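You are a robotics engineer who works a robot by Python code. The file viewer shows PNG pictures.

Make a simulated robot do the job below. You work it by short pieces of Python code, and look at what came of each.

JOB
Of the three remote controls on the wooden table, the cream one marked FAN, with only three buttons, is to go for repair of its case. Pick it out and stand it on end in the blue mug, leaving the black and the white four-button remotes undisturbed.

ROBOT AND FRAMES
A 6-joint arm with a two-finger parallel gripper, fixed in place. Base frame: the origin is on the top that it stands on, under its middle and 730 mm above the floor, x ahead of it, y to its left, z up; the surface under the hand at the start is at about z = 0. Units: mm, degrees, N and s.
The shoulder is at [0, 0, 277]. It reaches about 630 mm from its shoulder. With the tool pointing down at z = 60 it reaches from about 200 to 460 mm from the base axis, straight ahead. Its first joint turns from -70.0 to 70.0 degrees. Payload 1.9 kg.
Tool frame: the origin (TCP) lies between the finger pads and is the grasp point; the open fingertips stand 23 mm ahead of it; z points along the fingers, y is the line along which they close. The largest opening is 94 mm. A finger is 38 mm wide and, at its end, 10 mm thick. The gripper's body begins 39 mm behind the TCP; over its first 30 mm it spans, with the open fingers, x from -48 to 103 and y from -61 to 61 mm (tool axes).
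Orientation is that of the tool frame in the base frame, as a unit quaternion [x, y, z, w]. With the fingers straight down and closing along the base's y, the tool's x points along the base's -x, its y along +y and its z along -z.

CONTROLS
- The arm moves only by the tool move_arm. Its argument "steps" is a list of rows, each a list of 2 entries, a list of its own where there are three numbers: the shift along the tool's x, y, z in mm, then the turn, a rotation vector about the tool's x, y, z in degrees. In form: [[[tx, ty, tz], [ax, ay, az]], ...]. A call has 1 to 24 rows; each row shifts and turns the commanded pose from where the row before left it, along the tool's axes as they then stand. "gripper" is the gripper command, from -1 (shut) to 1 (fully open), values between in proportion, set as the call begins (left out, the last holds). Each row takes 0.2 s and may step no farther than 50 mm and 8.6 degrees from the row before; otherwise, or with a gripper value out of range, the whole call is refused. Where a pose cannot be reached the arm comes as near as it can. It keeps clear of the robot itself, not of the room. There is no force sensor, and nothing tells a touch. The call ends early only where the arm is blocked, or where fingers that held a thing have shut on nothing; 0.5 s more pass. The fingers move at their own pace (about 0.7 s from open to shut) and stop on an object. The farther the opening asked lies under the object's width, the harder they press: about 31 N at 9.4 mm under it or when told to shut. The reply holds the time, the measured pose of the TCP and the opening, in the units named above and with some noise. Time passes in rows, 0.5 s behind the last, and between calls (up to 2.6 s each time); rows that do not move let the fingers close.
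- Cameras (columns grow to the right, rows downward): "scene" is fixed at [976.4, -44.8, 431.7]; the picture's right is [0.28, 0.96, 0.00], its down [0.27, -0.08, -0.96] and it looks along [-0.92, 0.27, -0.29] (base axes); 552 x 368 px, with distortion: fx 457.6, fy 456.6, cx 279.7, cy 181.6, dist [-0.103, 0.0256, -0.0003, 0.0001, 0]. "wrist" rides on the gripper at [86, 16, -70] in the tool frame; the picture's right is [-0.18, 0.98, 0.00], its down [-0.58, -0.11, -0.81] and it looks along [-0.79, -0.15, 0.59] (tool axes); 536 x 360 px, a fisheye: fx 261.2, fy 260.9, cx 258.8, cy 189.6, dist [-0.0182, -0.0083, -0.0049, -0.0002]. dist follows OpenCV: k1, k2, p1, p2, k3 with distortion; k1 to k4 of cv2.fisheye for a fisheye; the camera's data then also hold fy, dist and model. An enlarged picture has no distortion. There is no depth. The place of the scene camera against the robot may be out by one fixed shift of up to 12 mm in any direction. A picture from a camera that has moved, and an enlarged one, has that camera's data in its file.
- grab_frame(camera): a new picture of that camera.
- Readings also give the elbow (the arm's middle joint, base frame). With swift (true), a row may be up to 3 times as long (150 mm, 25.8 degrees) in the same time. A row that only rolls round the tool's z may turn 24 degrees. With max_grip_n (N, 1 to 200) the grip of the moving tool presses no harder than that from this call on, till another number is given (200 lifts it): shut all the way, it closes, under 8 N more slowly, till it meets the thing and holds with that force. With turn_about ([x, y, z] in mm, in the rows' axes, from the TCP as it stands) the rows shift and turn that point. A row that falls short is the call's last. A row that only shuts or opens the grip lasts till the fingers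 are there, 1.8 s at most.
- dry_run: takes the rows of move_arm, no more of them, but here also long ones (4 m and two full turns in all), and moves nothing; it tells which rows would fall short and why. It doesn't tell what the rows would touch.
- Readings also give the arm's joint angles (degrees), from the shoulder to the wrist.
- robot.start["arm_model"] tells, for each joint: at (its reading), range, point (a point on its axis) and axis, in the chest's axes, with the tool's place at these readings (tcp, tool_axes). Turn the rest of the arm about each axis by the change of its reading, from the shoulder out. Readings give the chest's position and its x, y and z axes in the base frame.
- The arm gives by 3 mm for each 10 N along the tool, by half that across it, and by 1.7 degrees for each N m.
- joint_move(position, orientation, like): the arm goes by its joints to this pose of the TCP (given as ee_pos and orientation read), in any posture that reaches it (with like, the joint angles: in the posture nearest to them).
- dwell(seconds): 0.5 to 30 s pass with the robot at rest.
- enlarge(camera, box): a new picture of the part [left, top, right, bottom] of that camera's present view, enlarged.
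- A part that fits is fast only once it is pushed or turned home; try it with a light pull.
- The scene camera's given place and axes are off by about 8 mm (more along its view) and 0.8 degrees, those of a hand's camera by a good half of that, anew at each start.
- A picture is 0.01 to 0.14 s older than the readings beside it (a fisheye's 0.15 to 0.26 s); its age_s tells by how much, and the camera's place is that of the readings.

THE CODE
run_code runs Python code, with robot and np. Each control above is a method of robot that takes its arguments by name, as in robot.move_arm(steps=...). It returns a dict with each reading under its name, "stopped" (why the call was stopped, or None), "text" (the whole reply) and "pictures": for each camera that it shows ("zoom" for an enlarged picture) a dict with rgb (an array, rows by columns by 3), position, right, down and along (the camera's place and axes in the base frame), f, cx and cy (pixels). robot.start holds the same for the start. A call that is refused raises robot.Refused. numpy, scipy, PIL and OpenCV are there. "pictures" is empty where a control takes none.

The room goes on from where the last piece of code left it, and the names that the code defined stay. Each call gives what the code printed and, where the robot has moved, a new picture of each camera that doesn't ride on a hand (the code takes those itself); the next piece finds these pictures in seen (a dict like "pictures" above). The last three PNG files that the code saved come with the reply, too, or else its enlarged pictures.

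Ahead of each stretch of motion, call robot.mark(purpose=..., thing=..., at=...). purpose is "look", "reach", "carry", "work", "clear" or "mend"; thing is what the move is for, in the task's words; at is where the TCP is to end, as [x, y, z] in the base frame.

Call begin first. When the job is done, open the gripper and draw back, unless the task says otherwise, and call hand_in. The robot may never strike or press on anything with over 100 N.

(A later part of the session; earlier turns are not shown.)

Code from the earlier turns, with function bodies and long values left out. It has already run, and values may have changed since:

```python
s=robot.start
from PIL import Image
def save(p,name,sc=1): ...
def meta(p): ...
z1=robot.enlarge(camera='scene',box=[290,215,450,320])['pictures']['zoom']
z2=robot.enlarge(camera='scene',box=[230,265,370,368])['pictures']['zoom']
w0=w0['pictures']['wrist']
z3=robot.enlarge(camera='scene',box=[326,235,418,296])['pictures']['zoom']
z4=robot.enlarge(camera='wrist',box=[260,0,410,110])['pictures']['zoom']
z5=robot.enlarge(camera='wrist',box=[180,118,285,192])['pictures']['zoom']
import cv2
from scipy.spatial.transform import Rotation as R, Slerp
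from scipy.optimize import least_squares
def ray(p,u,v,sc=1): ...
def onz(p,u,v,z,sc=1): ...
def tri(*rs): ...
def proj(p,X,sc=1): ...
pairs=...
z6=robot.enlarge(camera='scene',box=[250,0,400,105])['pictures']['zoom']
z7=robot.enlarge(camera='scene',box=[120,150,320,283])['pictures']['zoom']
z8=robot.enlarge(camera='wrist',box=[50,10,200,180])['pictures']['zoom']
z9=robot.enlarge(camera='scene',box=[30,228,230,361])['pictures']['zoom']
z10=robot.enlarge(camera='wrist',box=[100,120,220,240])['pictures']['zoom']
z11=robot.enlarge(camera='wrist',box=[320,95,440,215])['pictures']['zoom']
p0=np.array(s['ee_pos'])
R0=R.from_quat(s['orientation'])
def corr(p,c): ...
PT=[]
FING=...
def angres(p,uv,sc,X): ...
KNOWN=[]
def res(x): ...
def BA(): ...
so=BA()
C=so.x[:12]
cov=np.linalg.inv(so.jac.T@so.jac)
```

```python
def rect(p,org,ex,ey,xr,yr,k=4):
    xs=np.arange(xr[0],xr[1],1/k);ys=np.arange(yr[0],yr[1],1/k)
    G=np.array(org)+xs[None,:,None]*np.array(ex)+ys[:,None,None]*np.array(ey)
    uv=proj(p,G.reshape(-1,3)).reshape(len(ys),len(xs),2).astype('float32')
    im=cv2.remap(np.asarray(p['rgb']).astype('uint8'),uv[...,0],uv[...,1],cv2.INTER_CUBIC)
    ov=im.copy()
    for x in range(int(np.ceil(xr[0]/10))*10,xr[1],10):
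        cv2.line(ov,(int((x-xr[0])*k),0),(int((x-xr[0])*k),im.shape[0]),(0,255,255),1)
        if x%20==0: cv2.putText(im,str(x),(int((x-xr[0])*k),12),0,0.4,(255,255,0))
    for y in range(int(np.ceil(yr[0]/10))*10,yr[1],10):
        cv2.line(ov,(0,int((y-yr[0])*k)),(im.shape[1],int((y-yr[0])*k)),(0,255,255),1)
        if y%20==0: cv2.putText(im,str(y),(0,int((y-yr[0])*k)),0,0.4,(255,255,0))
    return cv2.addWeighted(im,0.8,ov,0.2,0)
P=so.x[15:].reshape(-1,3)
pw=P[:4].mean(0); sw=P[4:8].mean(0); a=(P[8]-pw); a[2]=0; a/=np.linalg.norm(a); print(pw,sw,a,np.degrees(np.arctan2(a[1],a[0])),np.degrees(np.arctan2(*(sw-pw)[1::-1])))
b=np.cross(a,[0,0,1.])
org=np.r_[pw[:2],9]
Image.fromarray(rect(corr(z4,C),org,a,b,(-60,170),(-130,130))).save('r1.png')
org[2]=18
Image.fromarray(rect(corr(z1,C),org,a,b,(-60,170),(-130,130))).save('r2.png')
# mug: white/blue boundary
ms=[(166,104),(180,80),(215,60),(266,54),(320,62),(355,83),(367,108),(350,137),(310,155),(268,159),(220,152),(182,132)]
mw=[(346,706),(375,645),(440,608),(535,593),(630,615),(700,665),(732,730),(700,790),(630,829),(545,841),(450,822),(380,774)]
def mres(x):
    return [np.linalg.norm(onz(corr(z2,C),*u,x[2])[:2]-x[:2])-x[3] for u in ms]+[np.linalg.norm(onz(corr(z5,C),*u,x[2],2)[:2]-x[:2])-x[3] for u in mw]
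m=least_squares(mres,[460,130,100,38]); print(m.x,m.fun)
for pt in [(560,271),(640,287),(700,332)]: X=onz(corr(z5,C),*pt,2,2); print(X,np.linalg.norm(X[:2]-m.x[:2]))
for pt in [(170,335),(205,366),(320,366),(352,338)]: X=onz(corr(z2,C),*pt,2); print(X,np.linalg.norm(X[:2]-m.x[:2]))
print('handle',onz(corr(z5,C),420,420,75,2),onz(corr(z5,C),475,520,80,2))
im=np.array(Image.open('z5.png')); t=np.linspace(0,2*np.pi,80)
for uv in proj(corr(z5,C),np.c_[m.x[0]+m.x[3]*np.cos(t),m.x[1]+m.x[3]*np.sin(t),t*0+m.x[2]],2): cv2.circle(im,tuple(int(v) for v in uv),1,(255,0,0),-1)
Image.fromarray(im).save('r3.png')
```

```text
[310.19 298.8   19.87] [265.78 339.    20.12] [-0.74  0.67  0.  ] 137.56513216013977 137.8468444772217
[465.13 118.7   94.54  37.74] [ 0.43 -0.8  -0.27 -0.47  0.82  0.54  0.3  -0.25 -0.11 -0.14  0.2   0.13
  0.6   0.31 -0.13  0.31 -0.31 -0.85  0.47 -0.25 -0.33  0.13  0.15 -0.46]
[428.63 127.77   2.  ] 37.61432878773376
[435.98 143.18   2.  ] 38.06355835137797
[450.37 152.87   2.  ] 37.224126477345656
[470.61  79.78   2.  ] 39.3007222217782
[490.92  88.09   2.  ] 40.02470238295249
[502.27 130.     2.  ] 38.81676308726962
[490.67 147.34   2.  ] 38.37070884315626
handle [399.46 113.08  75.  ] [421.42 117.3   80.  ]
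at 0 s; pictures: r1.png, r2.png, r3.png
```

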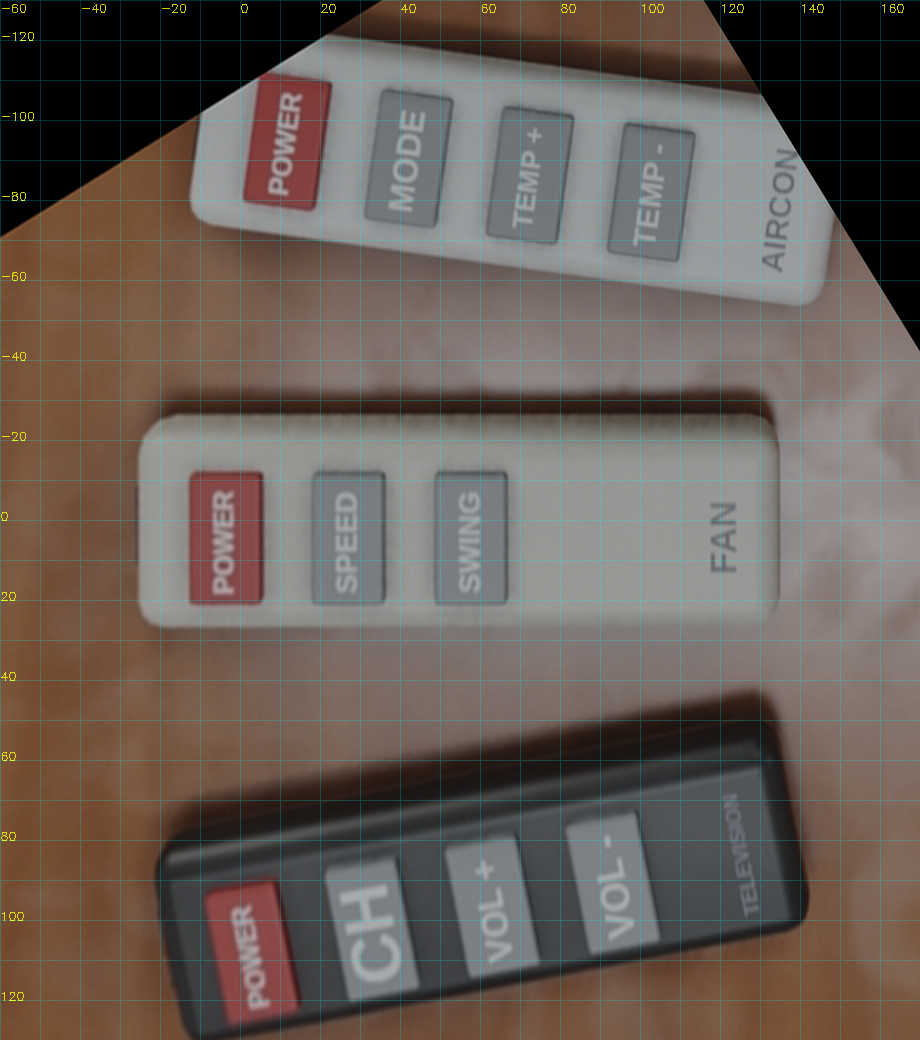

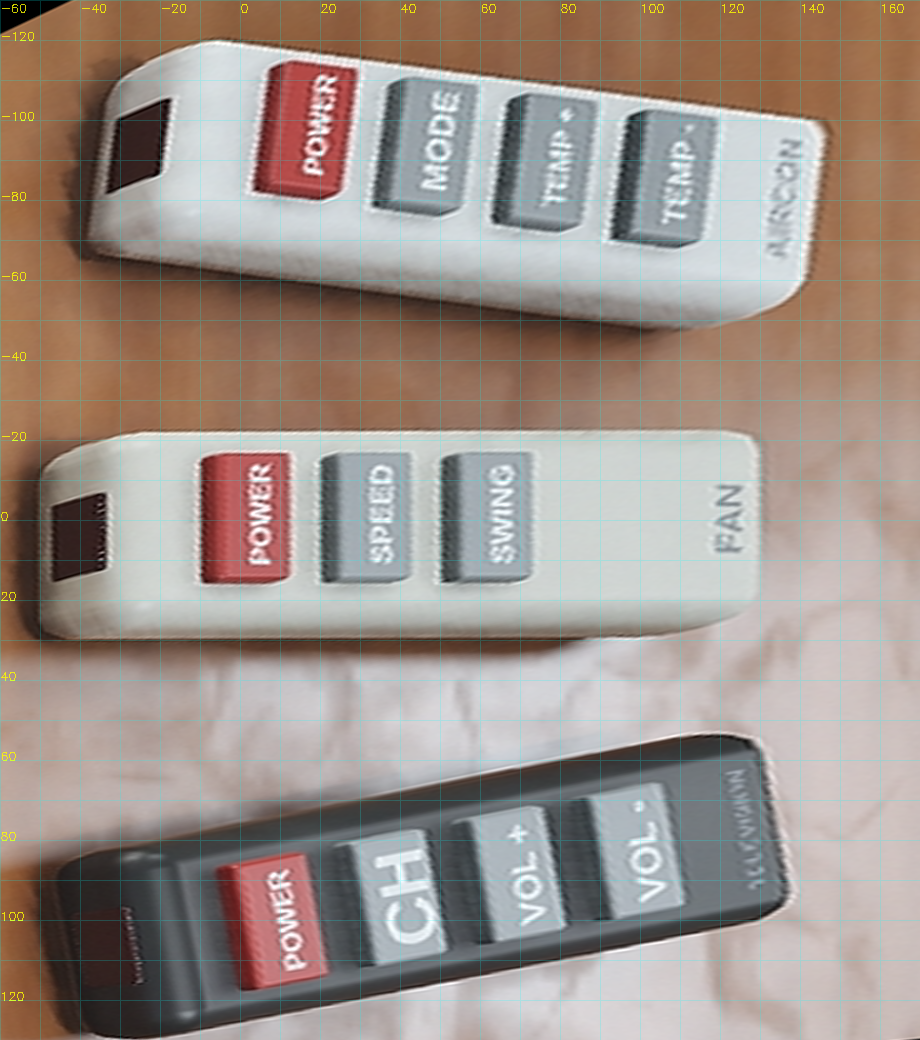

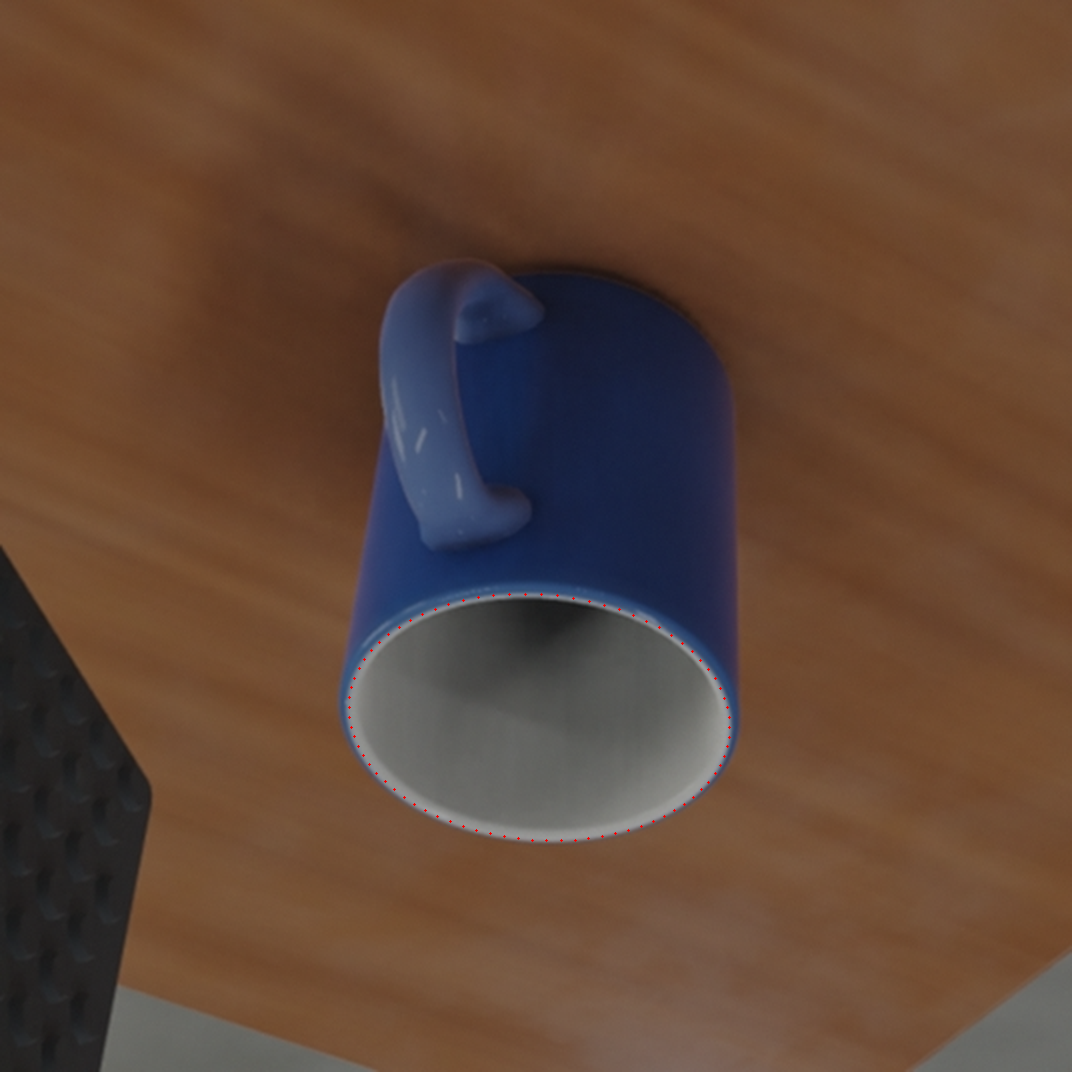

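```python
AM=s['arm_model']; chest=np.array(s['chest position'])
def fk(q):
    Rm=np.eye(3);t=np.zeros(3)
    for i in range(7):
        ax=np.array(AM['axis'][i]); 
        if not ax.any(): continue
        r=R.from_rotvec(ax/np.linalg.norm(ax)*np.radians(q[i]-AM['at'][i])).as_matrix(); pt=np.array(AM['point'][i])
        t=t+Rm@(pt-r@pt); Rm=Rm@r
    return Rm@np.array(AM['tcp'])+t+chest, R.from_matrix(Rm@np.array(AM['tool_axes']).T)
def ik(p,Rr,q0):
    def f(q):
        pp,rr=fk(q); return np.r_[pp-p,np.degrees((rr*Rr.inv()).as_rotvec())*3,q[2],(q-q0)*1e-3]
    r=least_squares(f,q0); return r.x,np.linalg.norm(r.fun[:6])
Z=np.array([0,0,1.])
def ori(a,pitch):
    t=np.radians(pitch); z=-Z*np.cos(t)+a*np.sin(t); x=a*np.cos(t)+Z*np.sin(t)
    return R.from_matrix(np.stack([x,np.cross(z,x),z],1))
def rows(p,Rr,poses):
    out=[]
    for p2,R2 in poses:
        out.append([Rr.inv().apply(p2-p).tolist(),np.degrees((Rr.inv()*R2).as_rotvec()).tolist()]); p,Rr=p2,R2
    return out
a=np.array([np.cos(np.radians(137.7)),np.sin(np.radians(137.7)),0]); b=np.cross(a,Z)
TH=15
G=np.r_[pw[:2],30.]+4*a; RG=ori(a,TH)
MUG=np.r_[m.x[:2],0]
RF=ori(a,TH-90); F=MUG+21*a+Z*135
way=[(G+Z*75,RG),(G,RG),(G+Z*60,RG),((G+F)/2*[1,1,0]+Z*210,ori(a,-30)),(F+Z*115,RF),(F,RF),(F-RF.apply([0,0,70]),RF)]
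q=np.array(s['joint angles']); pp,rr=p0,R0
for p2,R2 in way:
    sl=Slerp([0,1],R.concatenate([rr,R2]))
    for t in (0.33,0.66,1):
        q,e=ik(pp+(p2-pp)*t,sl(t),q); print(pp+(p2-pp)*t,q,round(e,2))
    pp,rr=p2,R2; print()
print(robot.dry_run(steps=rows(p0,R0,way))['text'])
```

```text
[229.42 251.31 267.07] [-45.23  29.58  -0.    83.05 -18.03  81.57  33.81] 0.0
[267.75 276.03 187.25] [-41.67  46.83   0.    74.23  -9.02  72.63  43.78] 0.0
[307.23 301.49 105.  ] [-38.81  68.55   0.    52.02  -3.94  74.    52.35] 0.0

[307.23 301.49  80.25] [-38.81  72.22   0.    51.05  -2.44  70.82  52.53] 0.0
[307.23 301.49  55.5 ] [-38.81  76.34  -0.    48.96  -1.3   68.45  52.61] 0.0
[307.23 301.49  30.  ] [-38.81  81.14   0.    45.45  -0.57  66.96  52.64] 0.0

[307.23 301.49  49.8 ] [-38.81  77.36   0.    48.3   -1.09  68.02  52.62] 0.0
[307.23 301.49  69.6 ] [-38.81  73.94   0.    50.29  -1.9   69.7   52.57] 0.0
[307.23 301.49  90.  ] [-38.81  70.72   0.    51.56  -3.    71.98  52.47] 0.0

[330.72 273.66 129.6 ] [-39.59  62.89  -0.    55.82 -19.85  72.14  61.8 ] 0.0
[354.21 245.83 169.2 ] [-40.4   57.51   0.    57.6  -37.39  75.35  68.66] 0.0
[378.42 217.16 210.  ] [-40.85  53.79  -0.    58.65 -55.17  79.59  73.31] 0.0

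[401.91 189.33 223.2 ] [-40.52  53.68   0.    62.73 -71.96  78.91  82.39] 0.0
[425.4 161.5 236.4] [-39.09  54.99  -0.    66.22 -89.88  80.65  91.35] 0.0
[449.6  132.83 250.  ] [ -36.21   58.01    0.     68.05 -109.05   85.57   98.79] 0.0

[449.6  132.83 212.05] [ -36.21   63.37   -0.     67.93 -110.55   85.    104.5 ] 0.0
[449.6  132.83 174.1 ] [ -36.21   69.5    -0.     65.88 -111.79   84.69  108.91] 0.0
[449.6  132.83 135.  ] [ -36.21   76.6     0.     61.59 -112.69   84.55  111.93] 0.0

[433.1  147.85 140.98] [ -39.3    74.64   -0.     64.59 -111.7    87.08  112.15] 0.0
[416.59 162.87 146.96] [ -42.44   72.99   -0.     66.77 -110.52   89.64  111.87] 0.0
[399.59 178.34 153.12] [ -45.71   71.57   -0.     68.22 -109.19   92.35  111.08] 0.0

every row is in reach
at 0 s; pictures: scene
```

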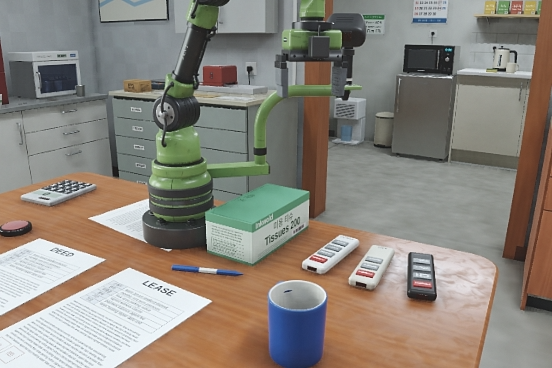

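```python
from math import comb
def bez(Ps,t): n=len(Ps)-1; return sum(comb(n,i)*t**i*(1-t)**(n-i)*np.array(P_) for i,P_ in enumerate(Ps))
def prof(n):
    v=np.minimum(1,np.minimum(np.arange(n)+0.7,n-np.arange(n)-0.3)/2.5); return np.cumsum(v)/v.sum()
cmd=[p0.copy(),R0]
def go(poses,**k):
    global cmd,last
    st=rows(cmd[0],cmd[1],poses)
    last=robot.move_arm(steps=st,**k); cmd=[np.array(poses[-1][0]),poses[-1][1]]
    print(last['text']); print('err',np.array(last['ee_pos'])-cmd[0],np.degrees((R.from_quat(last['orientation'])*cmd[1].inv()).as_rotvec()))
    return last
def path(Ps,R2,n,rend=1.0):
    sl=Slerp([0,1],R.concatenate([cmd[1],R2]))
    return [(bez([cmd[0]]+Ps,t),sl(min(1,t/rend))) for t in prof(n)]
def lim(ps): st=rows(cmd[0],cmd[1],ps); print(np.array([[np.linalg.norm(r[0]),np.linalg.norm(r[1])] for r in st]).T)
PRE=G+Z*55
ps=path([PRE+Z*110,PRE],RG,11); lim(ps)
robot.mark(purpose='reach',thing='cream FAN remote',at=G.tolist())
r1=go(ps,gripper=0.62)
w1=robot.grab_frame(camera='wrist')['pictures']['wrist']; w1['cam']='w'; save(w1,'w1.png',2)
z12=robot.enlarge(camera='wrist',box=[170,10,350,190])['pictures']['zoom']; z12['cam']='w'; save(z12,'z12.png',2)
z13=robot.enlarge(camera='scene',box=[300,190,460,297])['pictures']['zoom']; z13['cam']='s'; save(z13,'z13.png',2)
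print(proj(corr(z12,C),P[:4],2))
p1=np.array(r1['ee_pos']);R1=R.from_quat(r1['orientation'])
for sx in (1,-1):
  for sy in (1,-1):
    X=p1+R1.apply([18*sx,(r1['finger_gap']/2+.5)*sy,23.3]); print(sx,sy,proj(corr(z13,C),X,2),proj(corr(z12,C),X,2))
```

```text
[[12.77 30.01 41.58 38.65 35.84 33.2  30.75 28.56 26.69 17.28  6.95]
 [ 1.4   3.41  5.01  5.01  5.01  5.01  5.01  5.01  5.01  3.41  1.4 ]]
clock: 2.8
ee_pos: [307.4, 302.6, 85.6]
orientation: [0.357, 0.925, 0.046, -0.119]
finger_gap: 76.1
joint angles: [-38.9, 71.7, 0.0, 50.7, -3.1, 71.7, 52.7]
elbow: [198.0, 158.2, 336.5]
joints allow a turn about the tool's z of: [120.0, -220.0]
chest position: [-0.0, -0.4, 276.8]
chest axes: [[1.0, 0.0, 0.0], [0.0, 1.0, 0.0], [0.0, 0.0, 1.0]]
err [0.17 1.11 0.6 ] [-0.22 -0.25  0.09]
[[455.47 766.43]
 [668.31 733.84]
 [682.51 837.47]
 [474.85 865.63]]
1 1 [[631.81 391.51]] [[920.18 705.67]]
1 -1 [[349.78 335.14]] [[169.08 821.33]]
-1 1 [[597.42 476.68]] [[898.46 952.86]]
-1 -1 [[307.36 415.03]] [[ 286.06 1029.63]]
at 3 s; pictures: scene, w1.png, z12.png, z13.png
```

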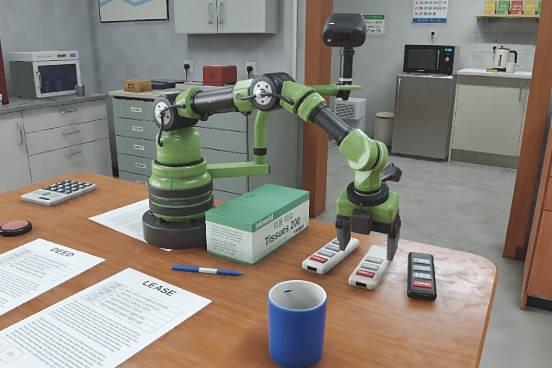

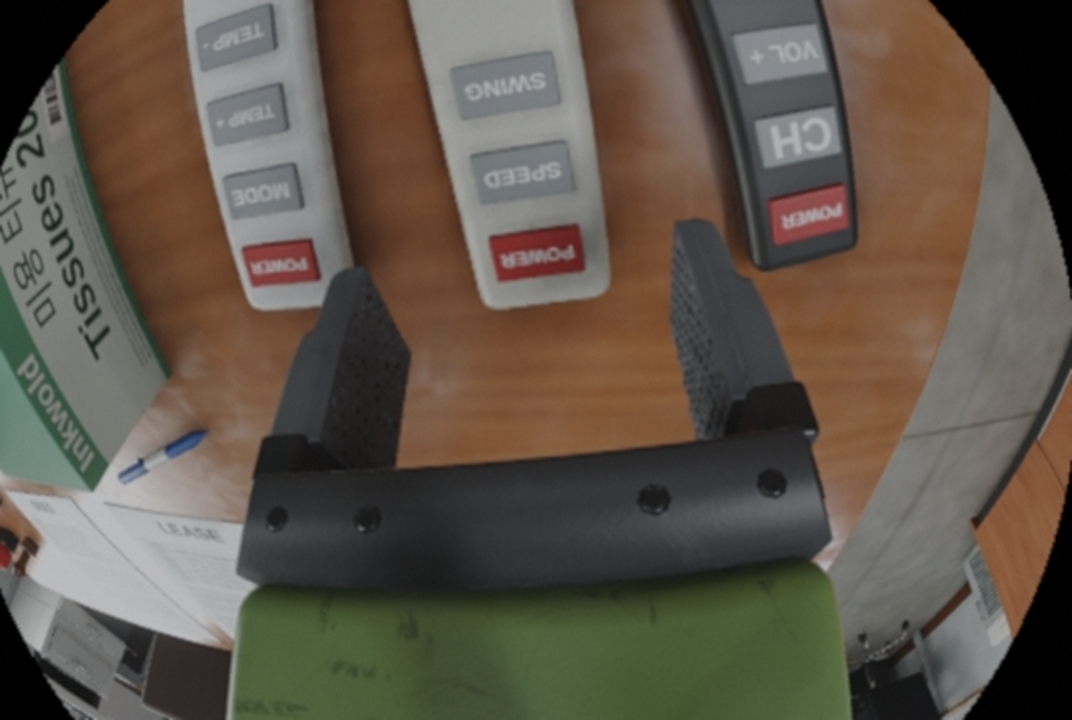

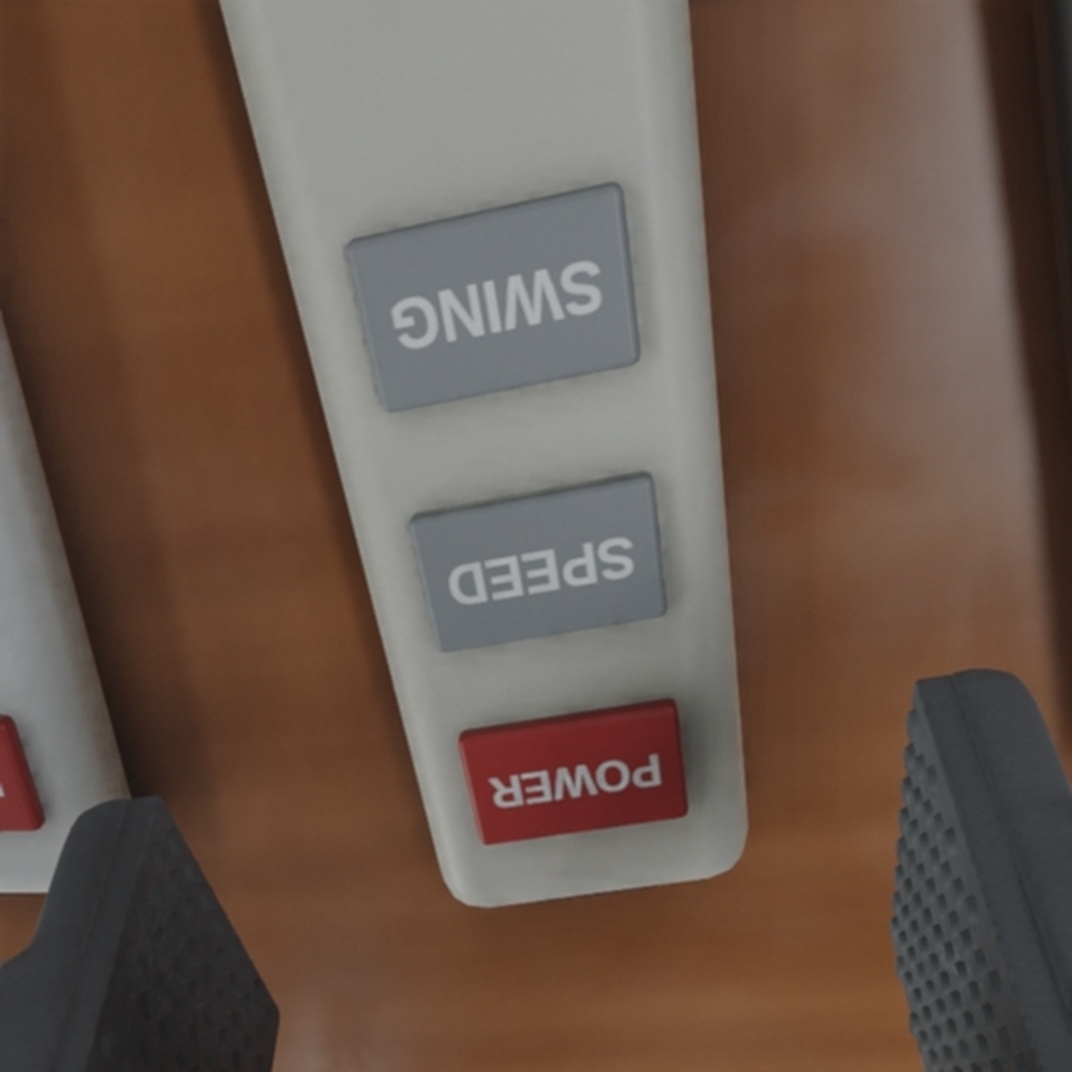

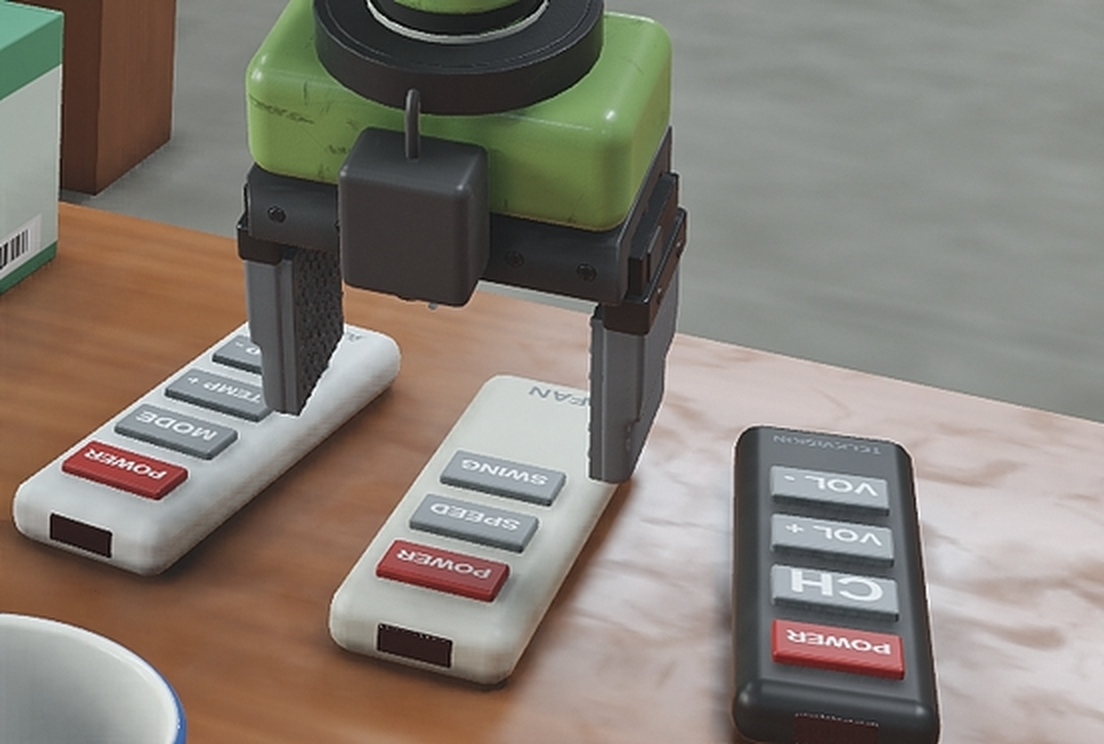

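```python
def camM(p): return R.from_matrix(np.stack([p['right'],p['down'],p['along']],1))
pa,Ra=fk(np.array(AM['at']))
print(pa, Ra.inv().apply(w0['position']-pa), R0.inv().apply(w0['position']-p0), R1.inv().apply(w1['position']-p1))
print(np.degrees((Ra.inv()*camM(w0)).as_rotvec()),np.degrees((R0.inv()*camM(w0)).as_rotvec()),np.degrees((R1.inv()*camM(w1)).as_rotvec()))
print(fk(np.array(r1['joint angles']))[0])
RM=R.concatenate([Ra.inv()*camM(w0),R0.inv()*camM(w0),R1.inv()*camM(w1)]).mean()
def toolpose(p):
    Rr=camM(p)*RM.inv(); return np.array(p['position'])-Rr.apply([86,16,-70]),Rr
print(toolpose(w0)[0],toolpose(w1)[0],toolpose(z12)[0])
g=robot.grab_frame(camera='wrist'); print(g.keys(),toolpose(g['pictures']['wrist'])[0])
```

```text
[192.  227.7 347.3] [ 86.08  17.11 -70.27] [ 85.24  18.24 -70.59] [ 87.01  17.7  -69.12]
[-38.8  -46.76  92.34] [-38.87 -46.79  92.4 ] [-38.83 -46.63  92.33]
[307.95 302.23  85.16]
[191.92 228.76 347.59] [307.69 304.82  84.93] [307.69 304.82  84.93]
dict_keys(['stopped', 'text', 'taken', 'pictures']) [307.69 304.82  84.93]
at 3 s; pictures: none, as the robot has not moved
```

```python
MT=np.array([86.1,17.7,-70.])
def toolpose(p):
    Rr=camM(p)*RM.inv(); return np.array(p['position'])-Rr.apply(MT),Rr
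T0=toolpose(w0);T1=toolpose(w1)
for i,uv in enumerate([(459,736),(678,703),(689,815),(483,845),(345,243),(622,183),(640,362),(386,412)]): PT[i][0].append((z12,uv,2))
FING=[(p,uv,sx,sy,T0,94.1) for p,uv,sx,sy in FING]+[(z12,(918,680),1,1,T1,76.1),(z12,(162,796),1,-1,T1,76.1),(z12,(280,1015),-1,-1,T1,76.1),(z13,(590,478),-1,1,T1,76.1),(z13,(299,416),-1,-1,T1,76.1),(z13,(344,336),1,-1,T1,76.1)]
def res(x):
    c=x[:12]; hw,tz,hg=x[12:15]; P=x[15:].reshape(-1,3); r=[]
    r+=list(c[:3]/[8,8,11])+list(c[3:6]/0.6)+list(c[6:9]/[3,3,5])+list(c[9:12]/0.35)+[(hw-18)/2,(tz-23)/0.7,(hg-47)/0.5]
    for (ob,zp),X in zip(PT,P):
        for p,uv,sc in ob: r+=list(angres(corr(p,c),uv,sc,X)/(0.04 if p['cam']=='s' else (0.25 if p is z12 else 0.1)))
        if zp is not None: r.append((X[2]-zp)/0.7)
    for p,uv,sx,sy,T,gp in FING:
        r+=list(angres(corr(p,c),uv,2,T[0]+T[1].apply([hw*sx,(hg-47+gp/2)*sy,tz]))/(0.07 if p['cam']=='s' else 0.3))
    for uv in [(339.5,190),(333.5,75)]:
        o,d=ray(corr(z7,c),*uv,2); r.append((o[0]*d[1]-o[1]*d[0])/np.hypot(d[0],d[1])/1.0)
    return np.array(r)
so=BA(); C=so.x[:12]; P=so.x[15:].reshape(-1,3); print(so.cost,C,so.x[12:15]); print(P[:13]); print(so.fun[-41:-2].reshape(-1,3))
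pw=P[:4].mean(0); sw=P[4:8].mean(0); print(pw,np.degrees(np.arctan2(*(sw-pw)[1::-1])),np.degrees(np.arctan2(*(P[8]-pw)[1::-1])))
m=least_squares(mres,[460,130,100,38]); print(m.x,np.abs(m.fun).max())
print(proj(corr(z12,C),P[:8],2)); print(meta(z12),meta(z10))
```

```text
17.413404928317174 [ -6.06  14.77   3.47  -0.38  -0.56  -0.93  -5.6    1.23 -10.65   0.38
   0.49   0.21] [18.22 22.54 47.76]
[[293.55 295.85  20.  ]
 [314.27 318.84  20.34]
 [327.03 307.64  20.19]
 [305.91 284.16  20.01]
 [249.13 335.65  20.47]
 [269.61 358.98  20.4 ]
 [282.56 347.59  21.01]
 [261.5  324.38  20.65]
 [220.32 383.06  19.07]
 [159.14 304.31  20.84]
 [183.11 324.61  21.17]
 [193.84 312.35  21.1 ]
 [170.27 291.66  20.69]]
[[ 0.14  0.24 -0.04]
 [-0.24 -0.06 -0.23]
 [-0.25 -0.15 -0.25]
 [ 0.28 -0.26  0.22]
 [-0.35 -0.8   0.06]
 [-0.24 -0.56  0.13]
 [-0.14 -0.19  0.66]
 [-0.31  0.01 -0.14]
 [ 0.02  0.14 -0.09]
 [-0.3   0.49 -0.44]
 [ 0.05 -0.09 -0.18]
 [ 0.09  0.11 -0.07]
 [-0.12 -0.26 -0.01]]
[310.19 301.62  20.13] 138.02061964262614 137.81875323897512
[466.79 121.22  94.86  37.86] 0.8423175116370984
[[460.36 740.41]
 [676.3  707.1 ]
 [689.51 815.79]
 [481.49 845.72]
 [346.22 246.62]
 [619.03 181.86]
 [640.33 361.13]
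 [382.67 411.05]]
{'position': array([269.9, 360.5, 174.5]), 'right': array([ 0.79,  0.61, -0.05]), 'down': array([ 0.49, -0.6 ,  0.63]), 'along': array([ 0.36, -0.52, -0.77]), 'f': 601.7, 'cx': 263.8, 'cy': 534.9, 'age_s': 0.19, 'cam': 'w'} {'position': array([106. , 244.7, 417.7]), 'right': array([0.19, 0.98, 0.  ]), 'down': array([ 0.58, -0.11,  0.81]), 'along': array([ 0.79, -0.15, -0.59]), 'f': 929.2, 'cx': 675.2, 'cy': 310.5, 'age_s': 0.181, 'cam': 'w'}
at 3 s; pictures: none, as the robot has not moved
```

```python
a=np.array([np.cos(np.radians(137.9)),np.sin(np.radians(137.9)),0]); b=np.cross(a,Z)
G=np.r_[pw[:2],29.5]+4*a+[0,-0.5,0]; RG=ori(a,TH)
ps=path([G+Z*30,G],RG,5); lim(ps)
robot.mark(purpose='reach',thing='cream FAN remote',at=G.tolist())
r2=go(ps)
if not r2['stopped']:
    r3=go([(G,RG)],gripper=-1,max_grip_n=28)
def shot(cam,box,name,sc=2):
    z=robot.enlarge(camera=cam,box=box)['pictures']['zoom'] if box else robot.grab_frame(camera=cam)['pictures'][cam]
    z['cam']=cam[0]
    if name: save(z,name,sc)
    return z
w2=shot('wrist',None,'w2.png'); z14=shot('wrist',[170,30,370,230],'z14.png'); z15=shot('scene',[300,210,460,317],'z15.png')
```

```text
[[ 4.95 12.35 19.02 13.53  5.71]
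 [ 0.02  0.05  0.07  0.05  0.02]]
clock: 4.2
ee_pos: [307.8, 304.2, 29.4]
orientation: [0.356, 0.926, 0.047, -0.121]
finger_gap: 76.1
joint angles: [-39.2, 82.3, 0.0, 42.8, -1.6, 68.5, 52.9]
elbow: [201.2, 161.2, 289.0]
joints allow a turn about the tool's z of: [120.0, -220.0]
chest position: [-0.0, -0.4, 276.8]
chest axes: [[1.0, 0.0, 0.0], [0.0, 1.0, 0.0], [0.0, 0.0, 1.0]]
err [ 0.58  0.4  -0.1 ] [-0.02 -0.1   0.03]
clock: 5.1
ee_pos: [307.9, 304.3, 29.2]
orientation: [0.356, 0.926, 0.047, -0.121]
finger_gap: 49.1
joint angles: [-39.2, 82.3, 0.0, 42.7, -1.6, 68.5, 52.9]
elbow: [198.0, 166.8, 287.8]
joints allow a turn about the tool's z of: [120.0, -220.0]
chest position: [-0.0, -0.4, 276.8]
chest axes: [[1.0, 0.0, 0.0], [0.0, 1.0, 0.0], [0.0, 0.0, 1.0]]
err [ 0.68  0.5  -0.3 ] [-0.02 -0.1   0.03]
at 5 s; pictures: scene, w2.png, z14.png, z15.png
```

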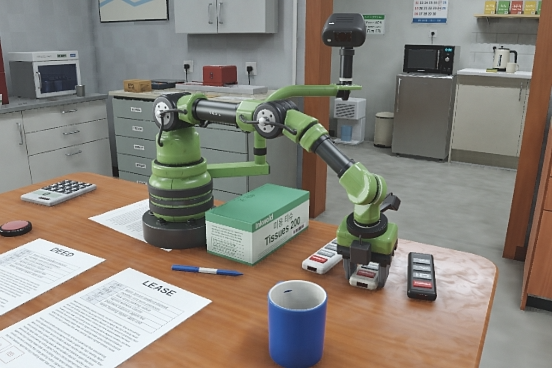

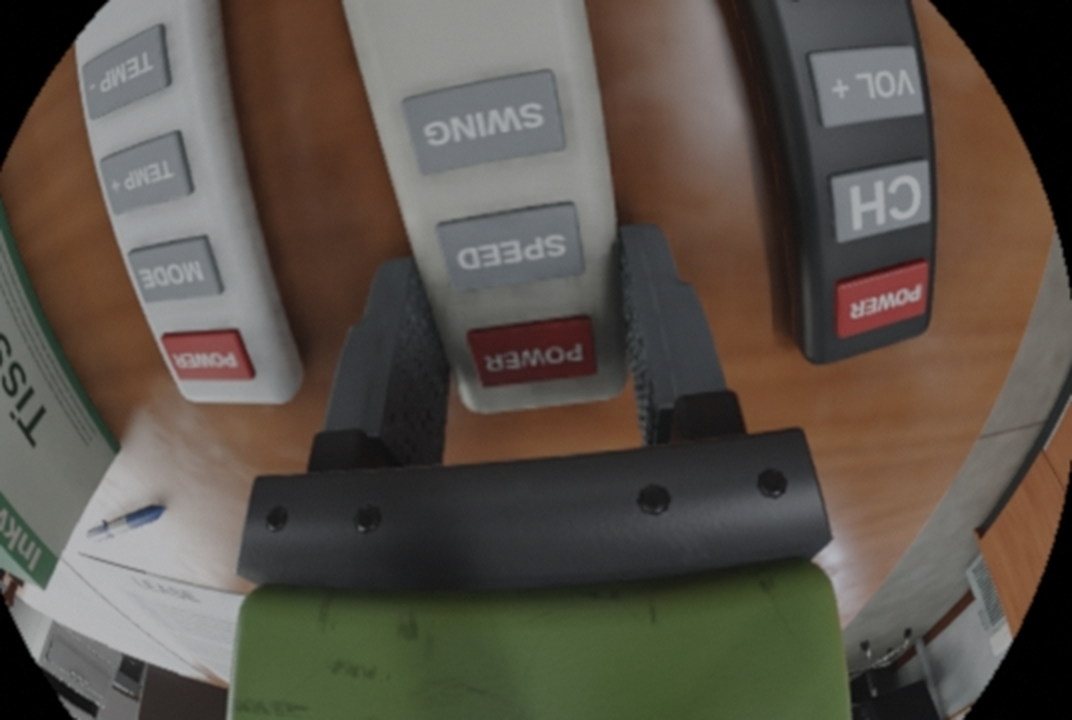

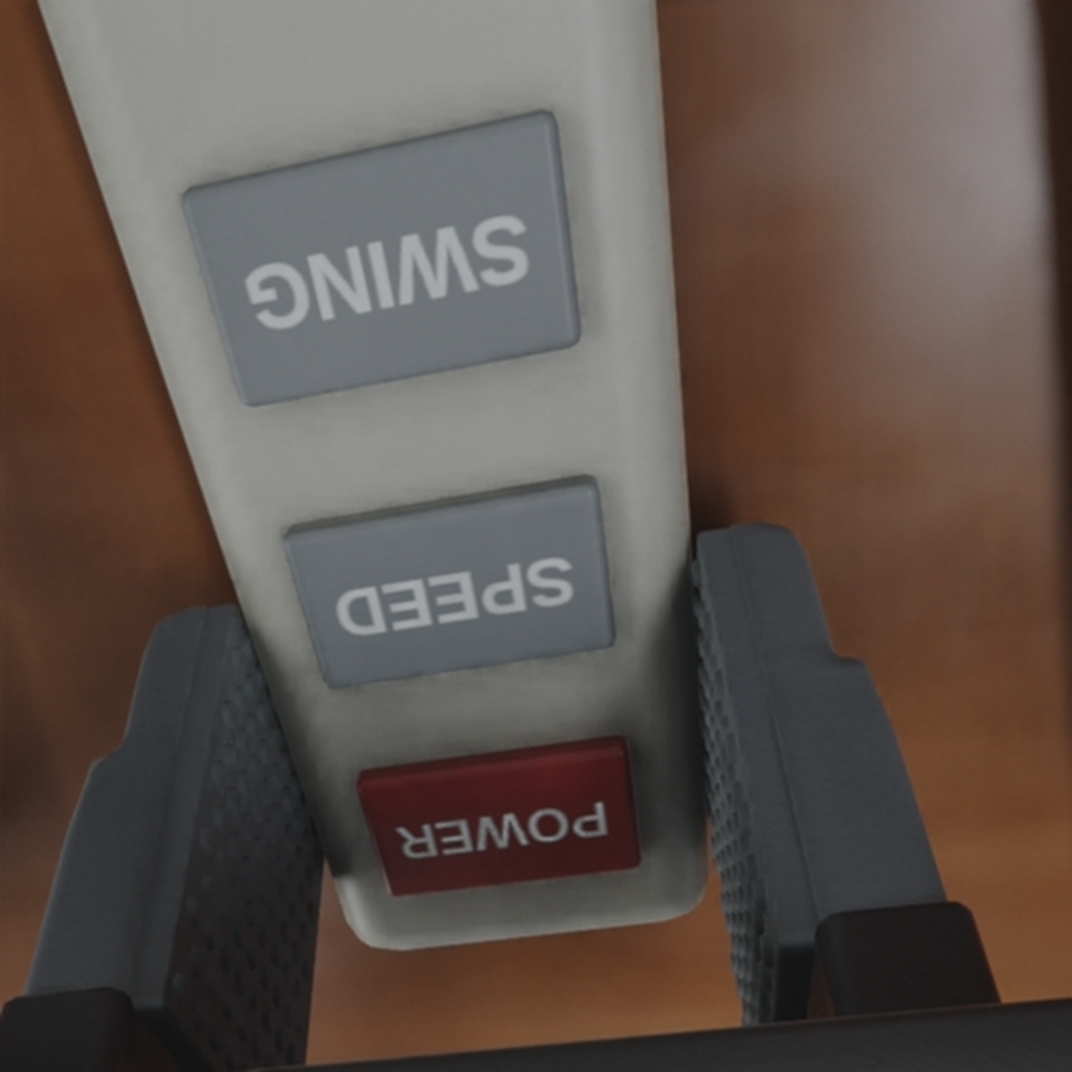

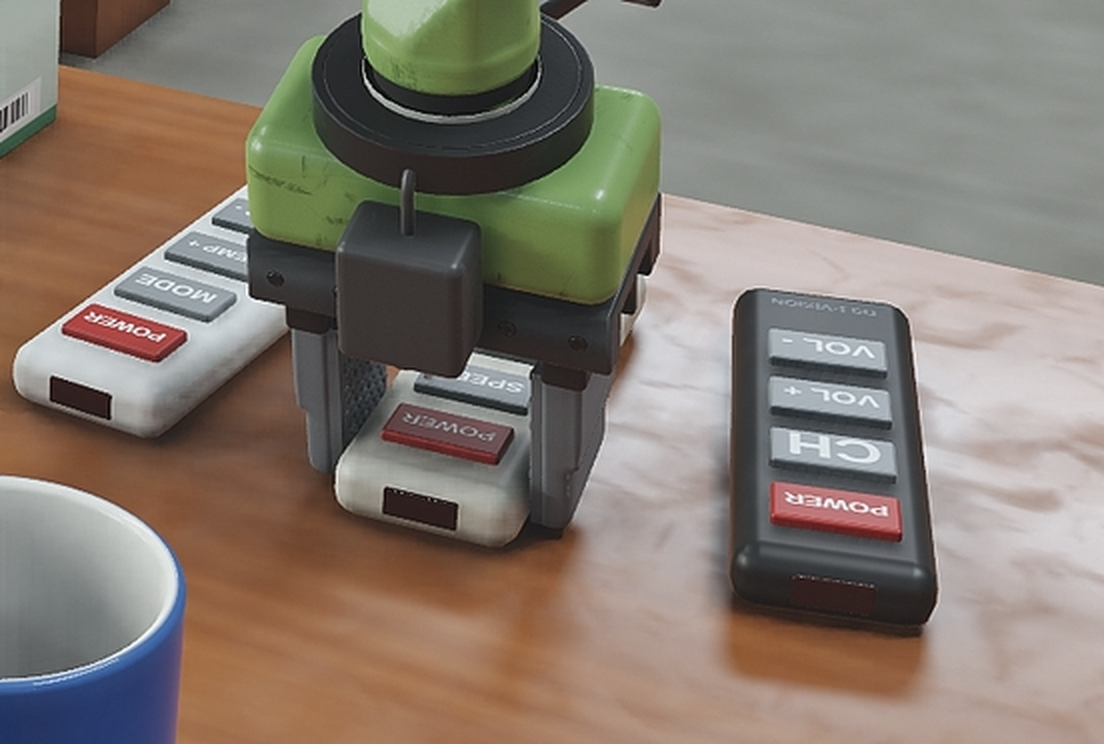

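```python
pg=np.array(r3['ee_pos']); Rg=R.from_quat(r3['orientation'])
END=RG.inv().apply(np.r_[pw[:2],9]+134*a-G); END[1]=0; print(END)
MUG=np.r_[m.x[:2],0]; RF=ori(a,TH-90)
AB=MUG+Z*118-RF.apply(END); print(AB)
n=20; ps=[]
for t in prof(n):
    u=np.clip((t-0.08)/0.9,0,1); u=0.5*u+0.5*(3*u*u-2*u**3)
    ps.append((bez([G,G+Z*130,AB+100*a+Z*12,AB],t),ori(a,TH-90*u)))
lim(ps); q=np.array(r3['joint angles'])
for p_,R_ in ps:
    q,e=ik(p_,R_,q); E=p_+R_.apply(END); print(p_,E,round(np.linalg.norm((E-MUG)[:2])),q.round())
print(robot.dry_run(steps=rows(cmd[0],cmd[1],ps))['text'])
```

```text
[120.59   0.    53.53]
[451.58 134.97 248.34]
[[ 6.07 14.59 21.12 20.82 20.6  20.43 20.28 20.14 19.98 19.8  19.57 19.3
  18.99 18.64 18.27 17.88 17.5  17.17 11.54  4.73]
 [ 0.    0.    1.61  3.78  4.62  5.34  5.92  6.38  6.7   6.9   6.97  6.91
   6.72  6.41  5.96  5.39  4.68  3.85  1.86  0.  ]]
[307.27 303.73  35.57] [210.57 391.11  15.07] 372 [-39.  81.   0.  45.  -1.  68.  53.]
[307.82 302.95  50.13] [211.11 390.33  29.63] 371 [-39.  78.   0.  47.  -2.  69.  53.]
[309.66 300.33  71.  ] [213.41 387.29  46.85] 367 [-39.  74.  -0.  50.  -4.  70.  54.]
[312.67 296.09  91.16] [217.82 381.79  58.5 ] 360 [-40.  70.   0.  53.  -8.  70.  57.]
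[316.79 290.36 110.51] [224.2  374.02  67.65] 350 [-41.  66.  -0.  55. -14.  71.  60.]
[321.95 283.3  128.97] [232.72 363.93  74.69] 337 [-42.  63.   0.  56. -20.  72.  64.]
[328.07 275.05 146.45] [243.48 351.49  80.06] 321 [-42.  60.   0.  57. -27.  73.  67.]
[335.1  265.74 162.87] [256.5  336.76  84.23] 301 [-43.  58.  -0.  58. -35.  75.  71.]
[342.96 255.52 178.14] [271.7  319.9   87.67] 278 [-44.  56.  -0.  59. -43.  77.  74.]
[351.58 244.53 192.17] [288.91 301.16  90.81] 253 [-45.  55.  -0.  60. -51.  78.  77.]
[360.89 232.91 204.87] [307.81 280.88  94.01] 225 [-45.  54.   0.  62. -59.  80.  80.]
[370.83 220.81 216.16] [328.03 259.49  97.5 ] 196 [-45.  53.   0.  63. -67.  81.  83.]
[381.32 208.37 225.94] [349.12 237.47 101.35] 165 [-45.  53.  -0.  65. -75.  82.  85.]
[392.3  195.73 234.14] [370.61 215.33 105.48] 135 [-44.  53.  -0.  66. -82.  83.  88.]
[403.7  183.03 240.66] [392.04 193.57 109.66] 104 [-43.  54.  -0.  67. -89.  84.  91.]
[415.44 170.42 245.42] [412.96 172.67 113.53] 74 [-42.  55.   0.  68. -96.  85.  94.]
[427.47 158.03 248.33] [432.98 153.06 116.6 ] 46 [ -40.   56.    0.   68. -102.   86.   96.]
[439.7  146.02 249.31] [451.76 135.12 118.37] 20 [ -38.   57.   -0.   68. -106.   86.   98.]
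[448.11 138.14 248.82] [463.32 124.39 118.48] 5 [ -37.   58.    0.   67. -109.   86.   98.]
[451.58 134.97 248.34] [466.79 121.22 118.  ] 0 [ -36.   59.    0.   67. -109.   85.   98.]
every row is in reach
at 5 s; pictures: scene
```

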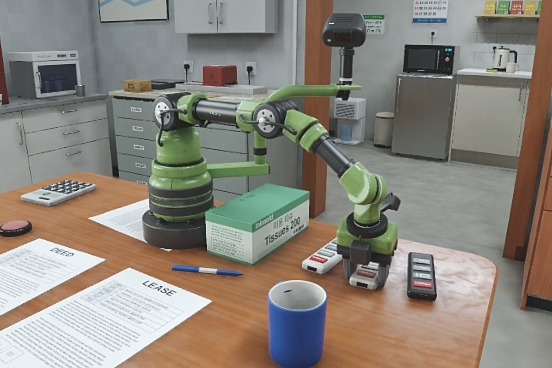

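```python
robot.mark(purpose='carry',thing='cream FAN remote',at=(AB-Z*113).tolist())
r4=go(ps)
z16=shot('wrist',[170,30,370,230],'z16.png'); z17=shot('scene',[190,150,430,330],'z17.png'); w3=shot('wrist',None,'w3.png')
```

```text
clock: 9.7
ee_pos: [453.9, 136.5, 249.6]
orientation: [0.286, 0.74, -0.221, 0.567]
finger_gap: 49.1
joint angles: [-36.3, 59.2, 0.0, 65.4, -108.5, 85.8, 97.0]
elbow: [191.6, 138.2, 388.2]
joints allow a turn about the tool's z of: [70.0, -270.0]
chest position: [-0.0, -0.4, 276.8]
chest axes: [[1.0, 0.0, 0.0], [0.0, 1.0, 0.0], [0.0, 0.0, 1.0]]
err [2.32 1.53 1.26] [-0.1   0.12 -0.28]
at 10 s; pictures: scene, z16.png, z17.png, w3.png
```

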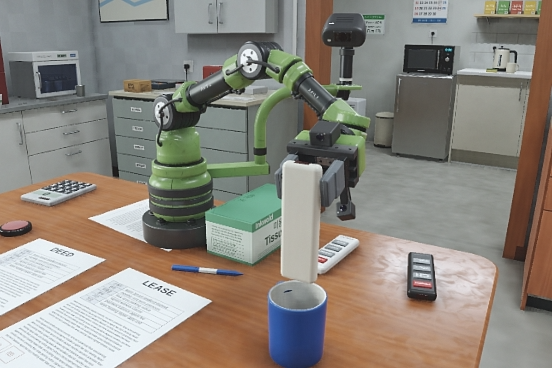

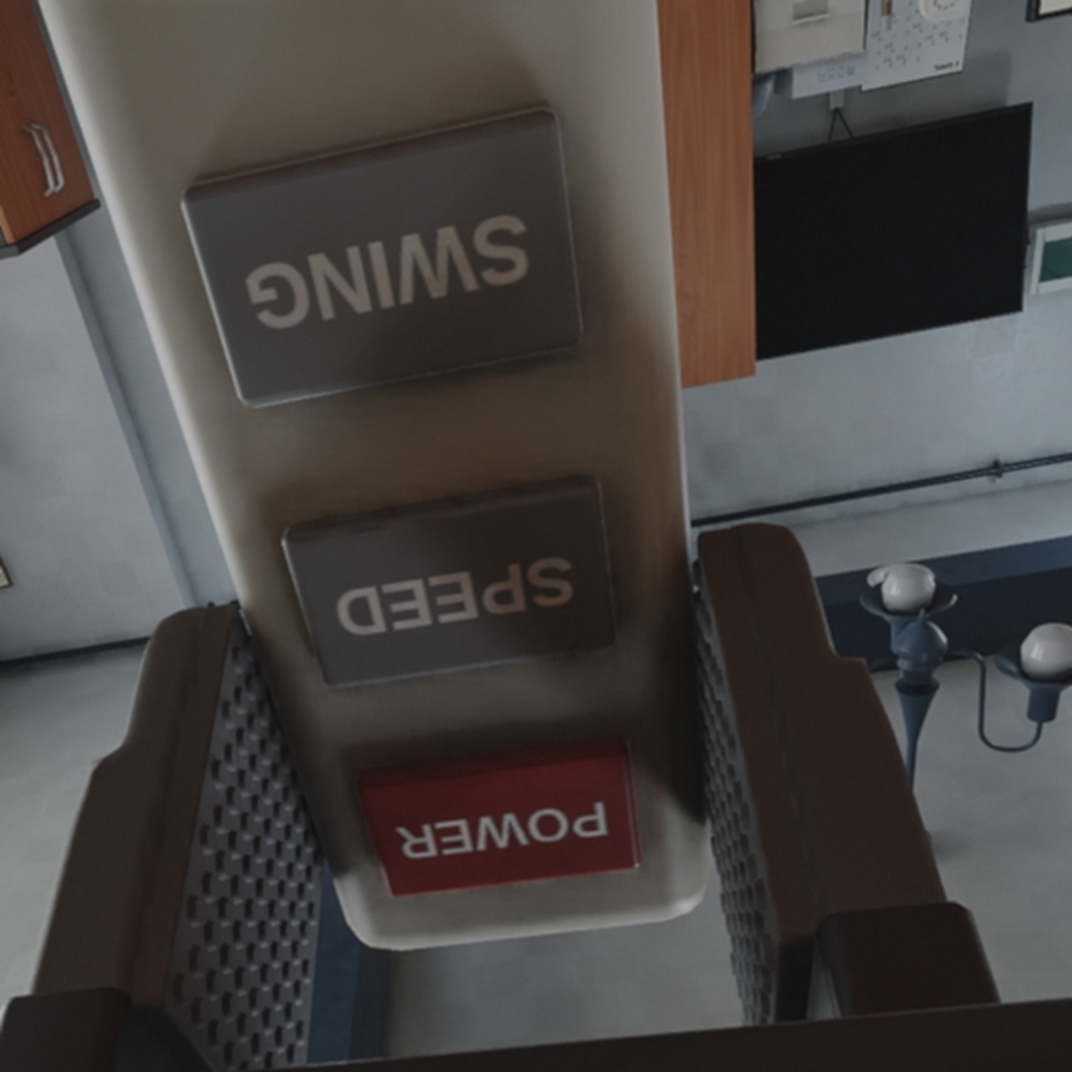

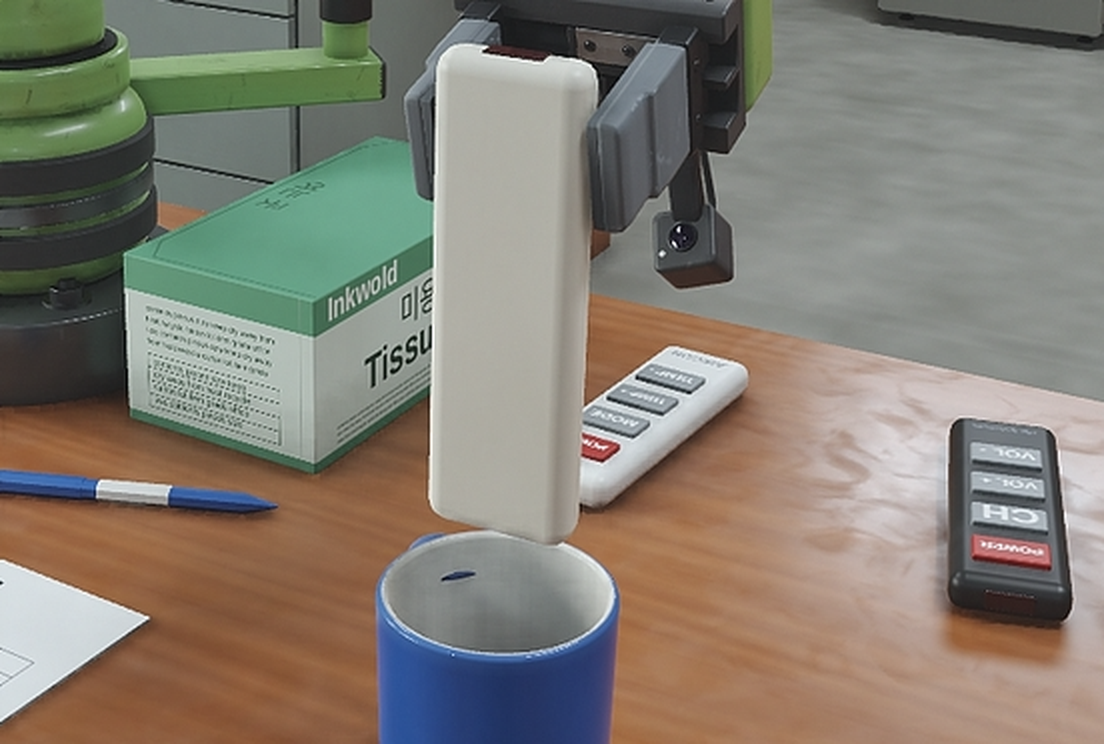

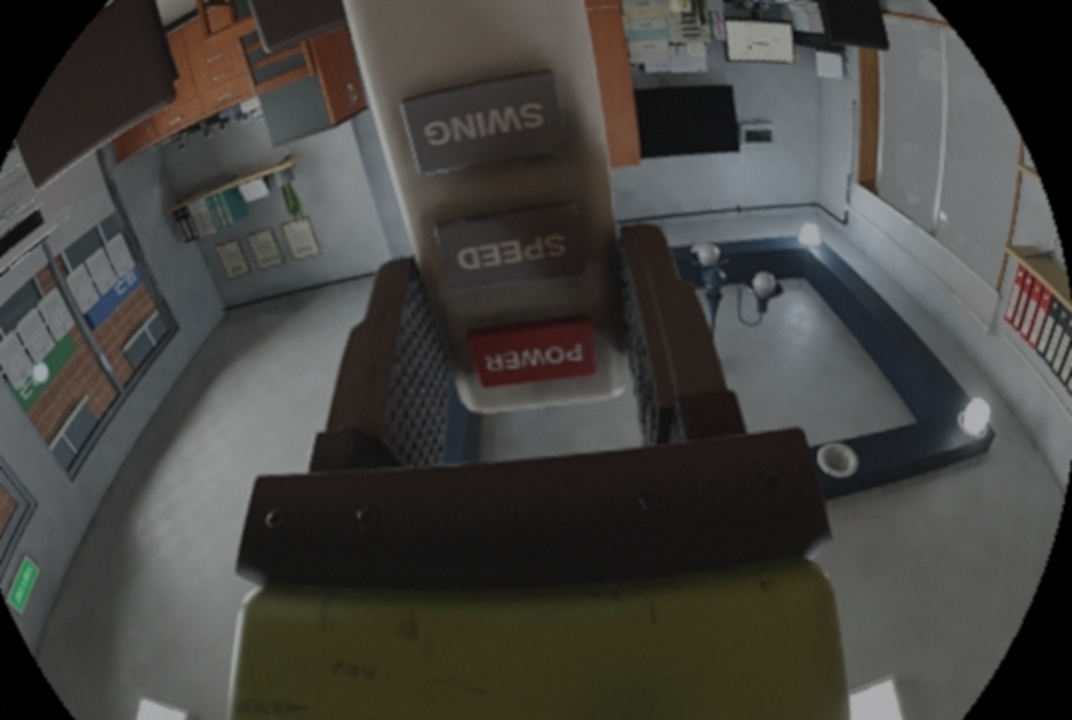

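```python
z18=shot('scene',[190,155,410,320],None); z19=shot('scene',[245,250,350,320],None)
def rbox(pT,RT,r=6,L=158,W=50,T=18):
    ax=RT.apply(RG.inv().apply(a)); nn=RT.apply(RG.inv().apply(Z)); yy=RT.apply([0,1,0]); E=pT+RT.apply(END)
    sp=np.random.RandomState(0).randn(600,3); sp/=np.linalg.norm(sp,axis=1)[:,None]
    return np.concatenate([E-ax*l+yy*w+nn*t+sp*r for l in (r,L-r) for w in (r-W/2,W/2-r) for t in (r-T/2,T/2-r)])
def overlay(z,name,pT,RT):
    im=np.array(Image.fromarray(np.asarray(z['rgb']).astype('uint8')).resize((z['rgb'].shape[1]*2,z['rgb'].shape[0]*2),Image.LANCZOS))
    h=cv2.convexHull(proj(corr(z,C),rbox(pT,RT),2).round().astype('int32')); cv2.polylines(im,[h],True,(255,0,0),1)
    t=np.linspace(0,2*np.pi,80)
    for uv in proj(corr(z,C),np.c_[m.x[0]+m.x[3]*np.cos(t),m.x[1]+m.x[3]*np.sin(t),t*0+m.x[2]],2): cv2.circle(im,tuple(int(v) for v in uv),1,(255,255,0),-1)
    for sx in(1,-1):
        for sy in (1,-1): cv2.circle(im,tuple(int(v) for v in proj(corr(z,C),pT+RT.apply([18.2*sx,25.3*sy,22.6]),2)[0]),2,(0,255,0),-1)
    Image.fromarray(im).save(name)
p4=np.array(r4['ee_pos']);R4=R.from_quat(r4['orientation']); print(p4,toolpose(w3)[0],fk(np.array(r4['joint angles']))[0],p4+R4.apply(END))
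overlay(z18,'o1.png',p4,R4); overlay(z19,'o2.png',p4,R4)
```

```text
[453.9 136.5 249.6] [452.63 135.93 248.65] [453.   136.27 249.38] [468.77 122.44 119.26]
at 10 s; pictures: o1.png, o2.png
```

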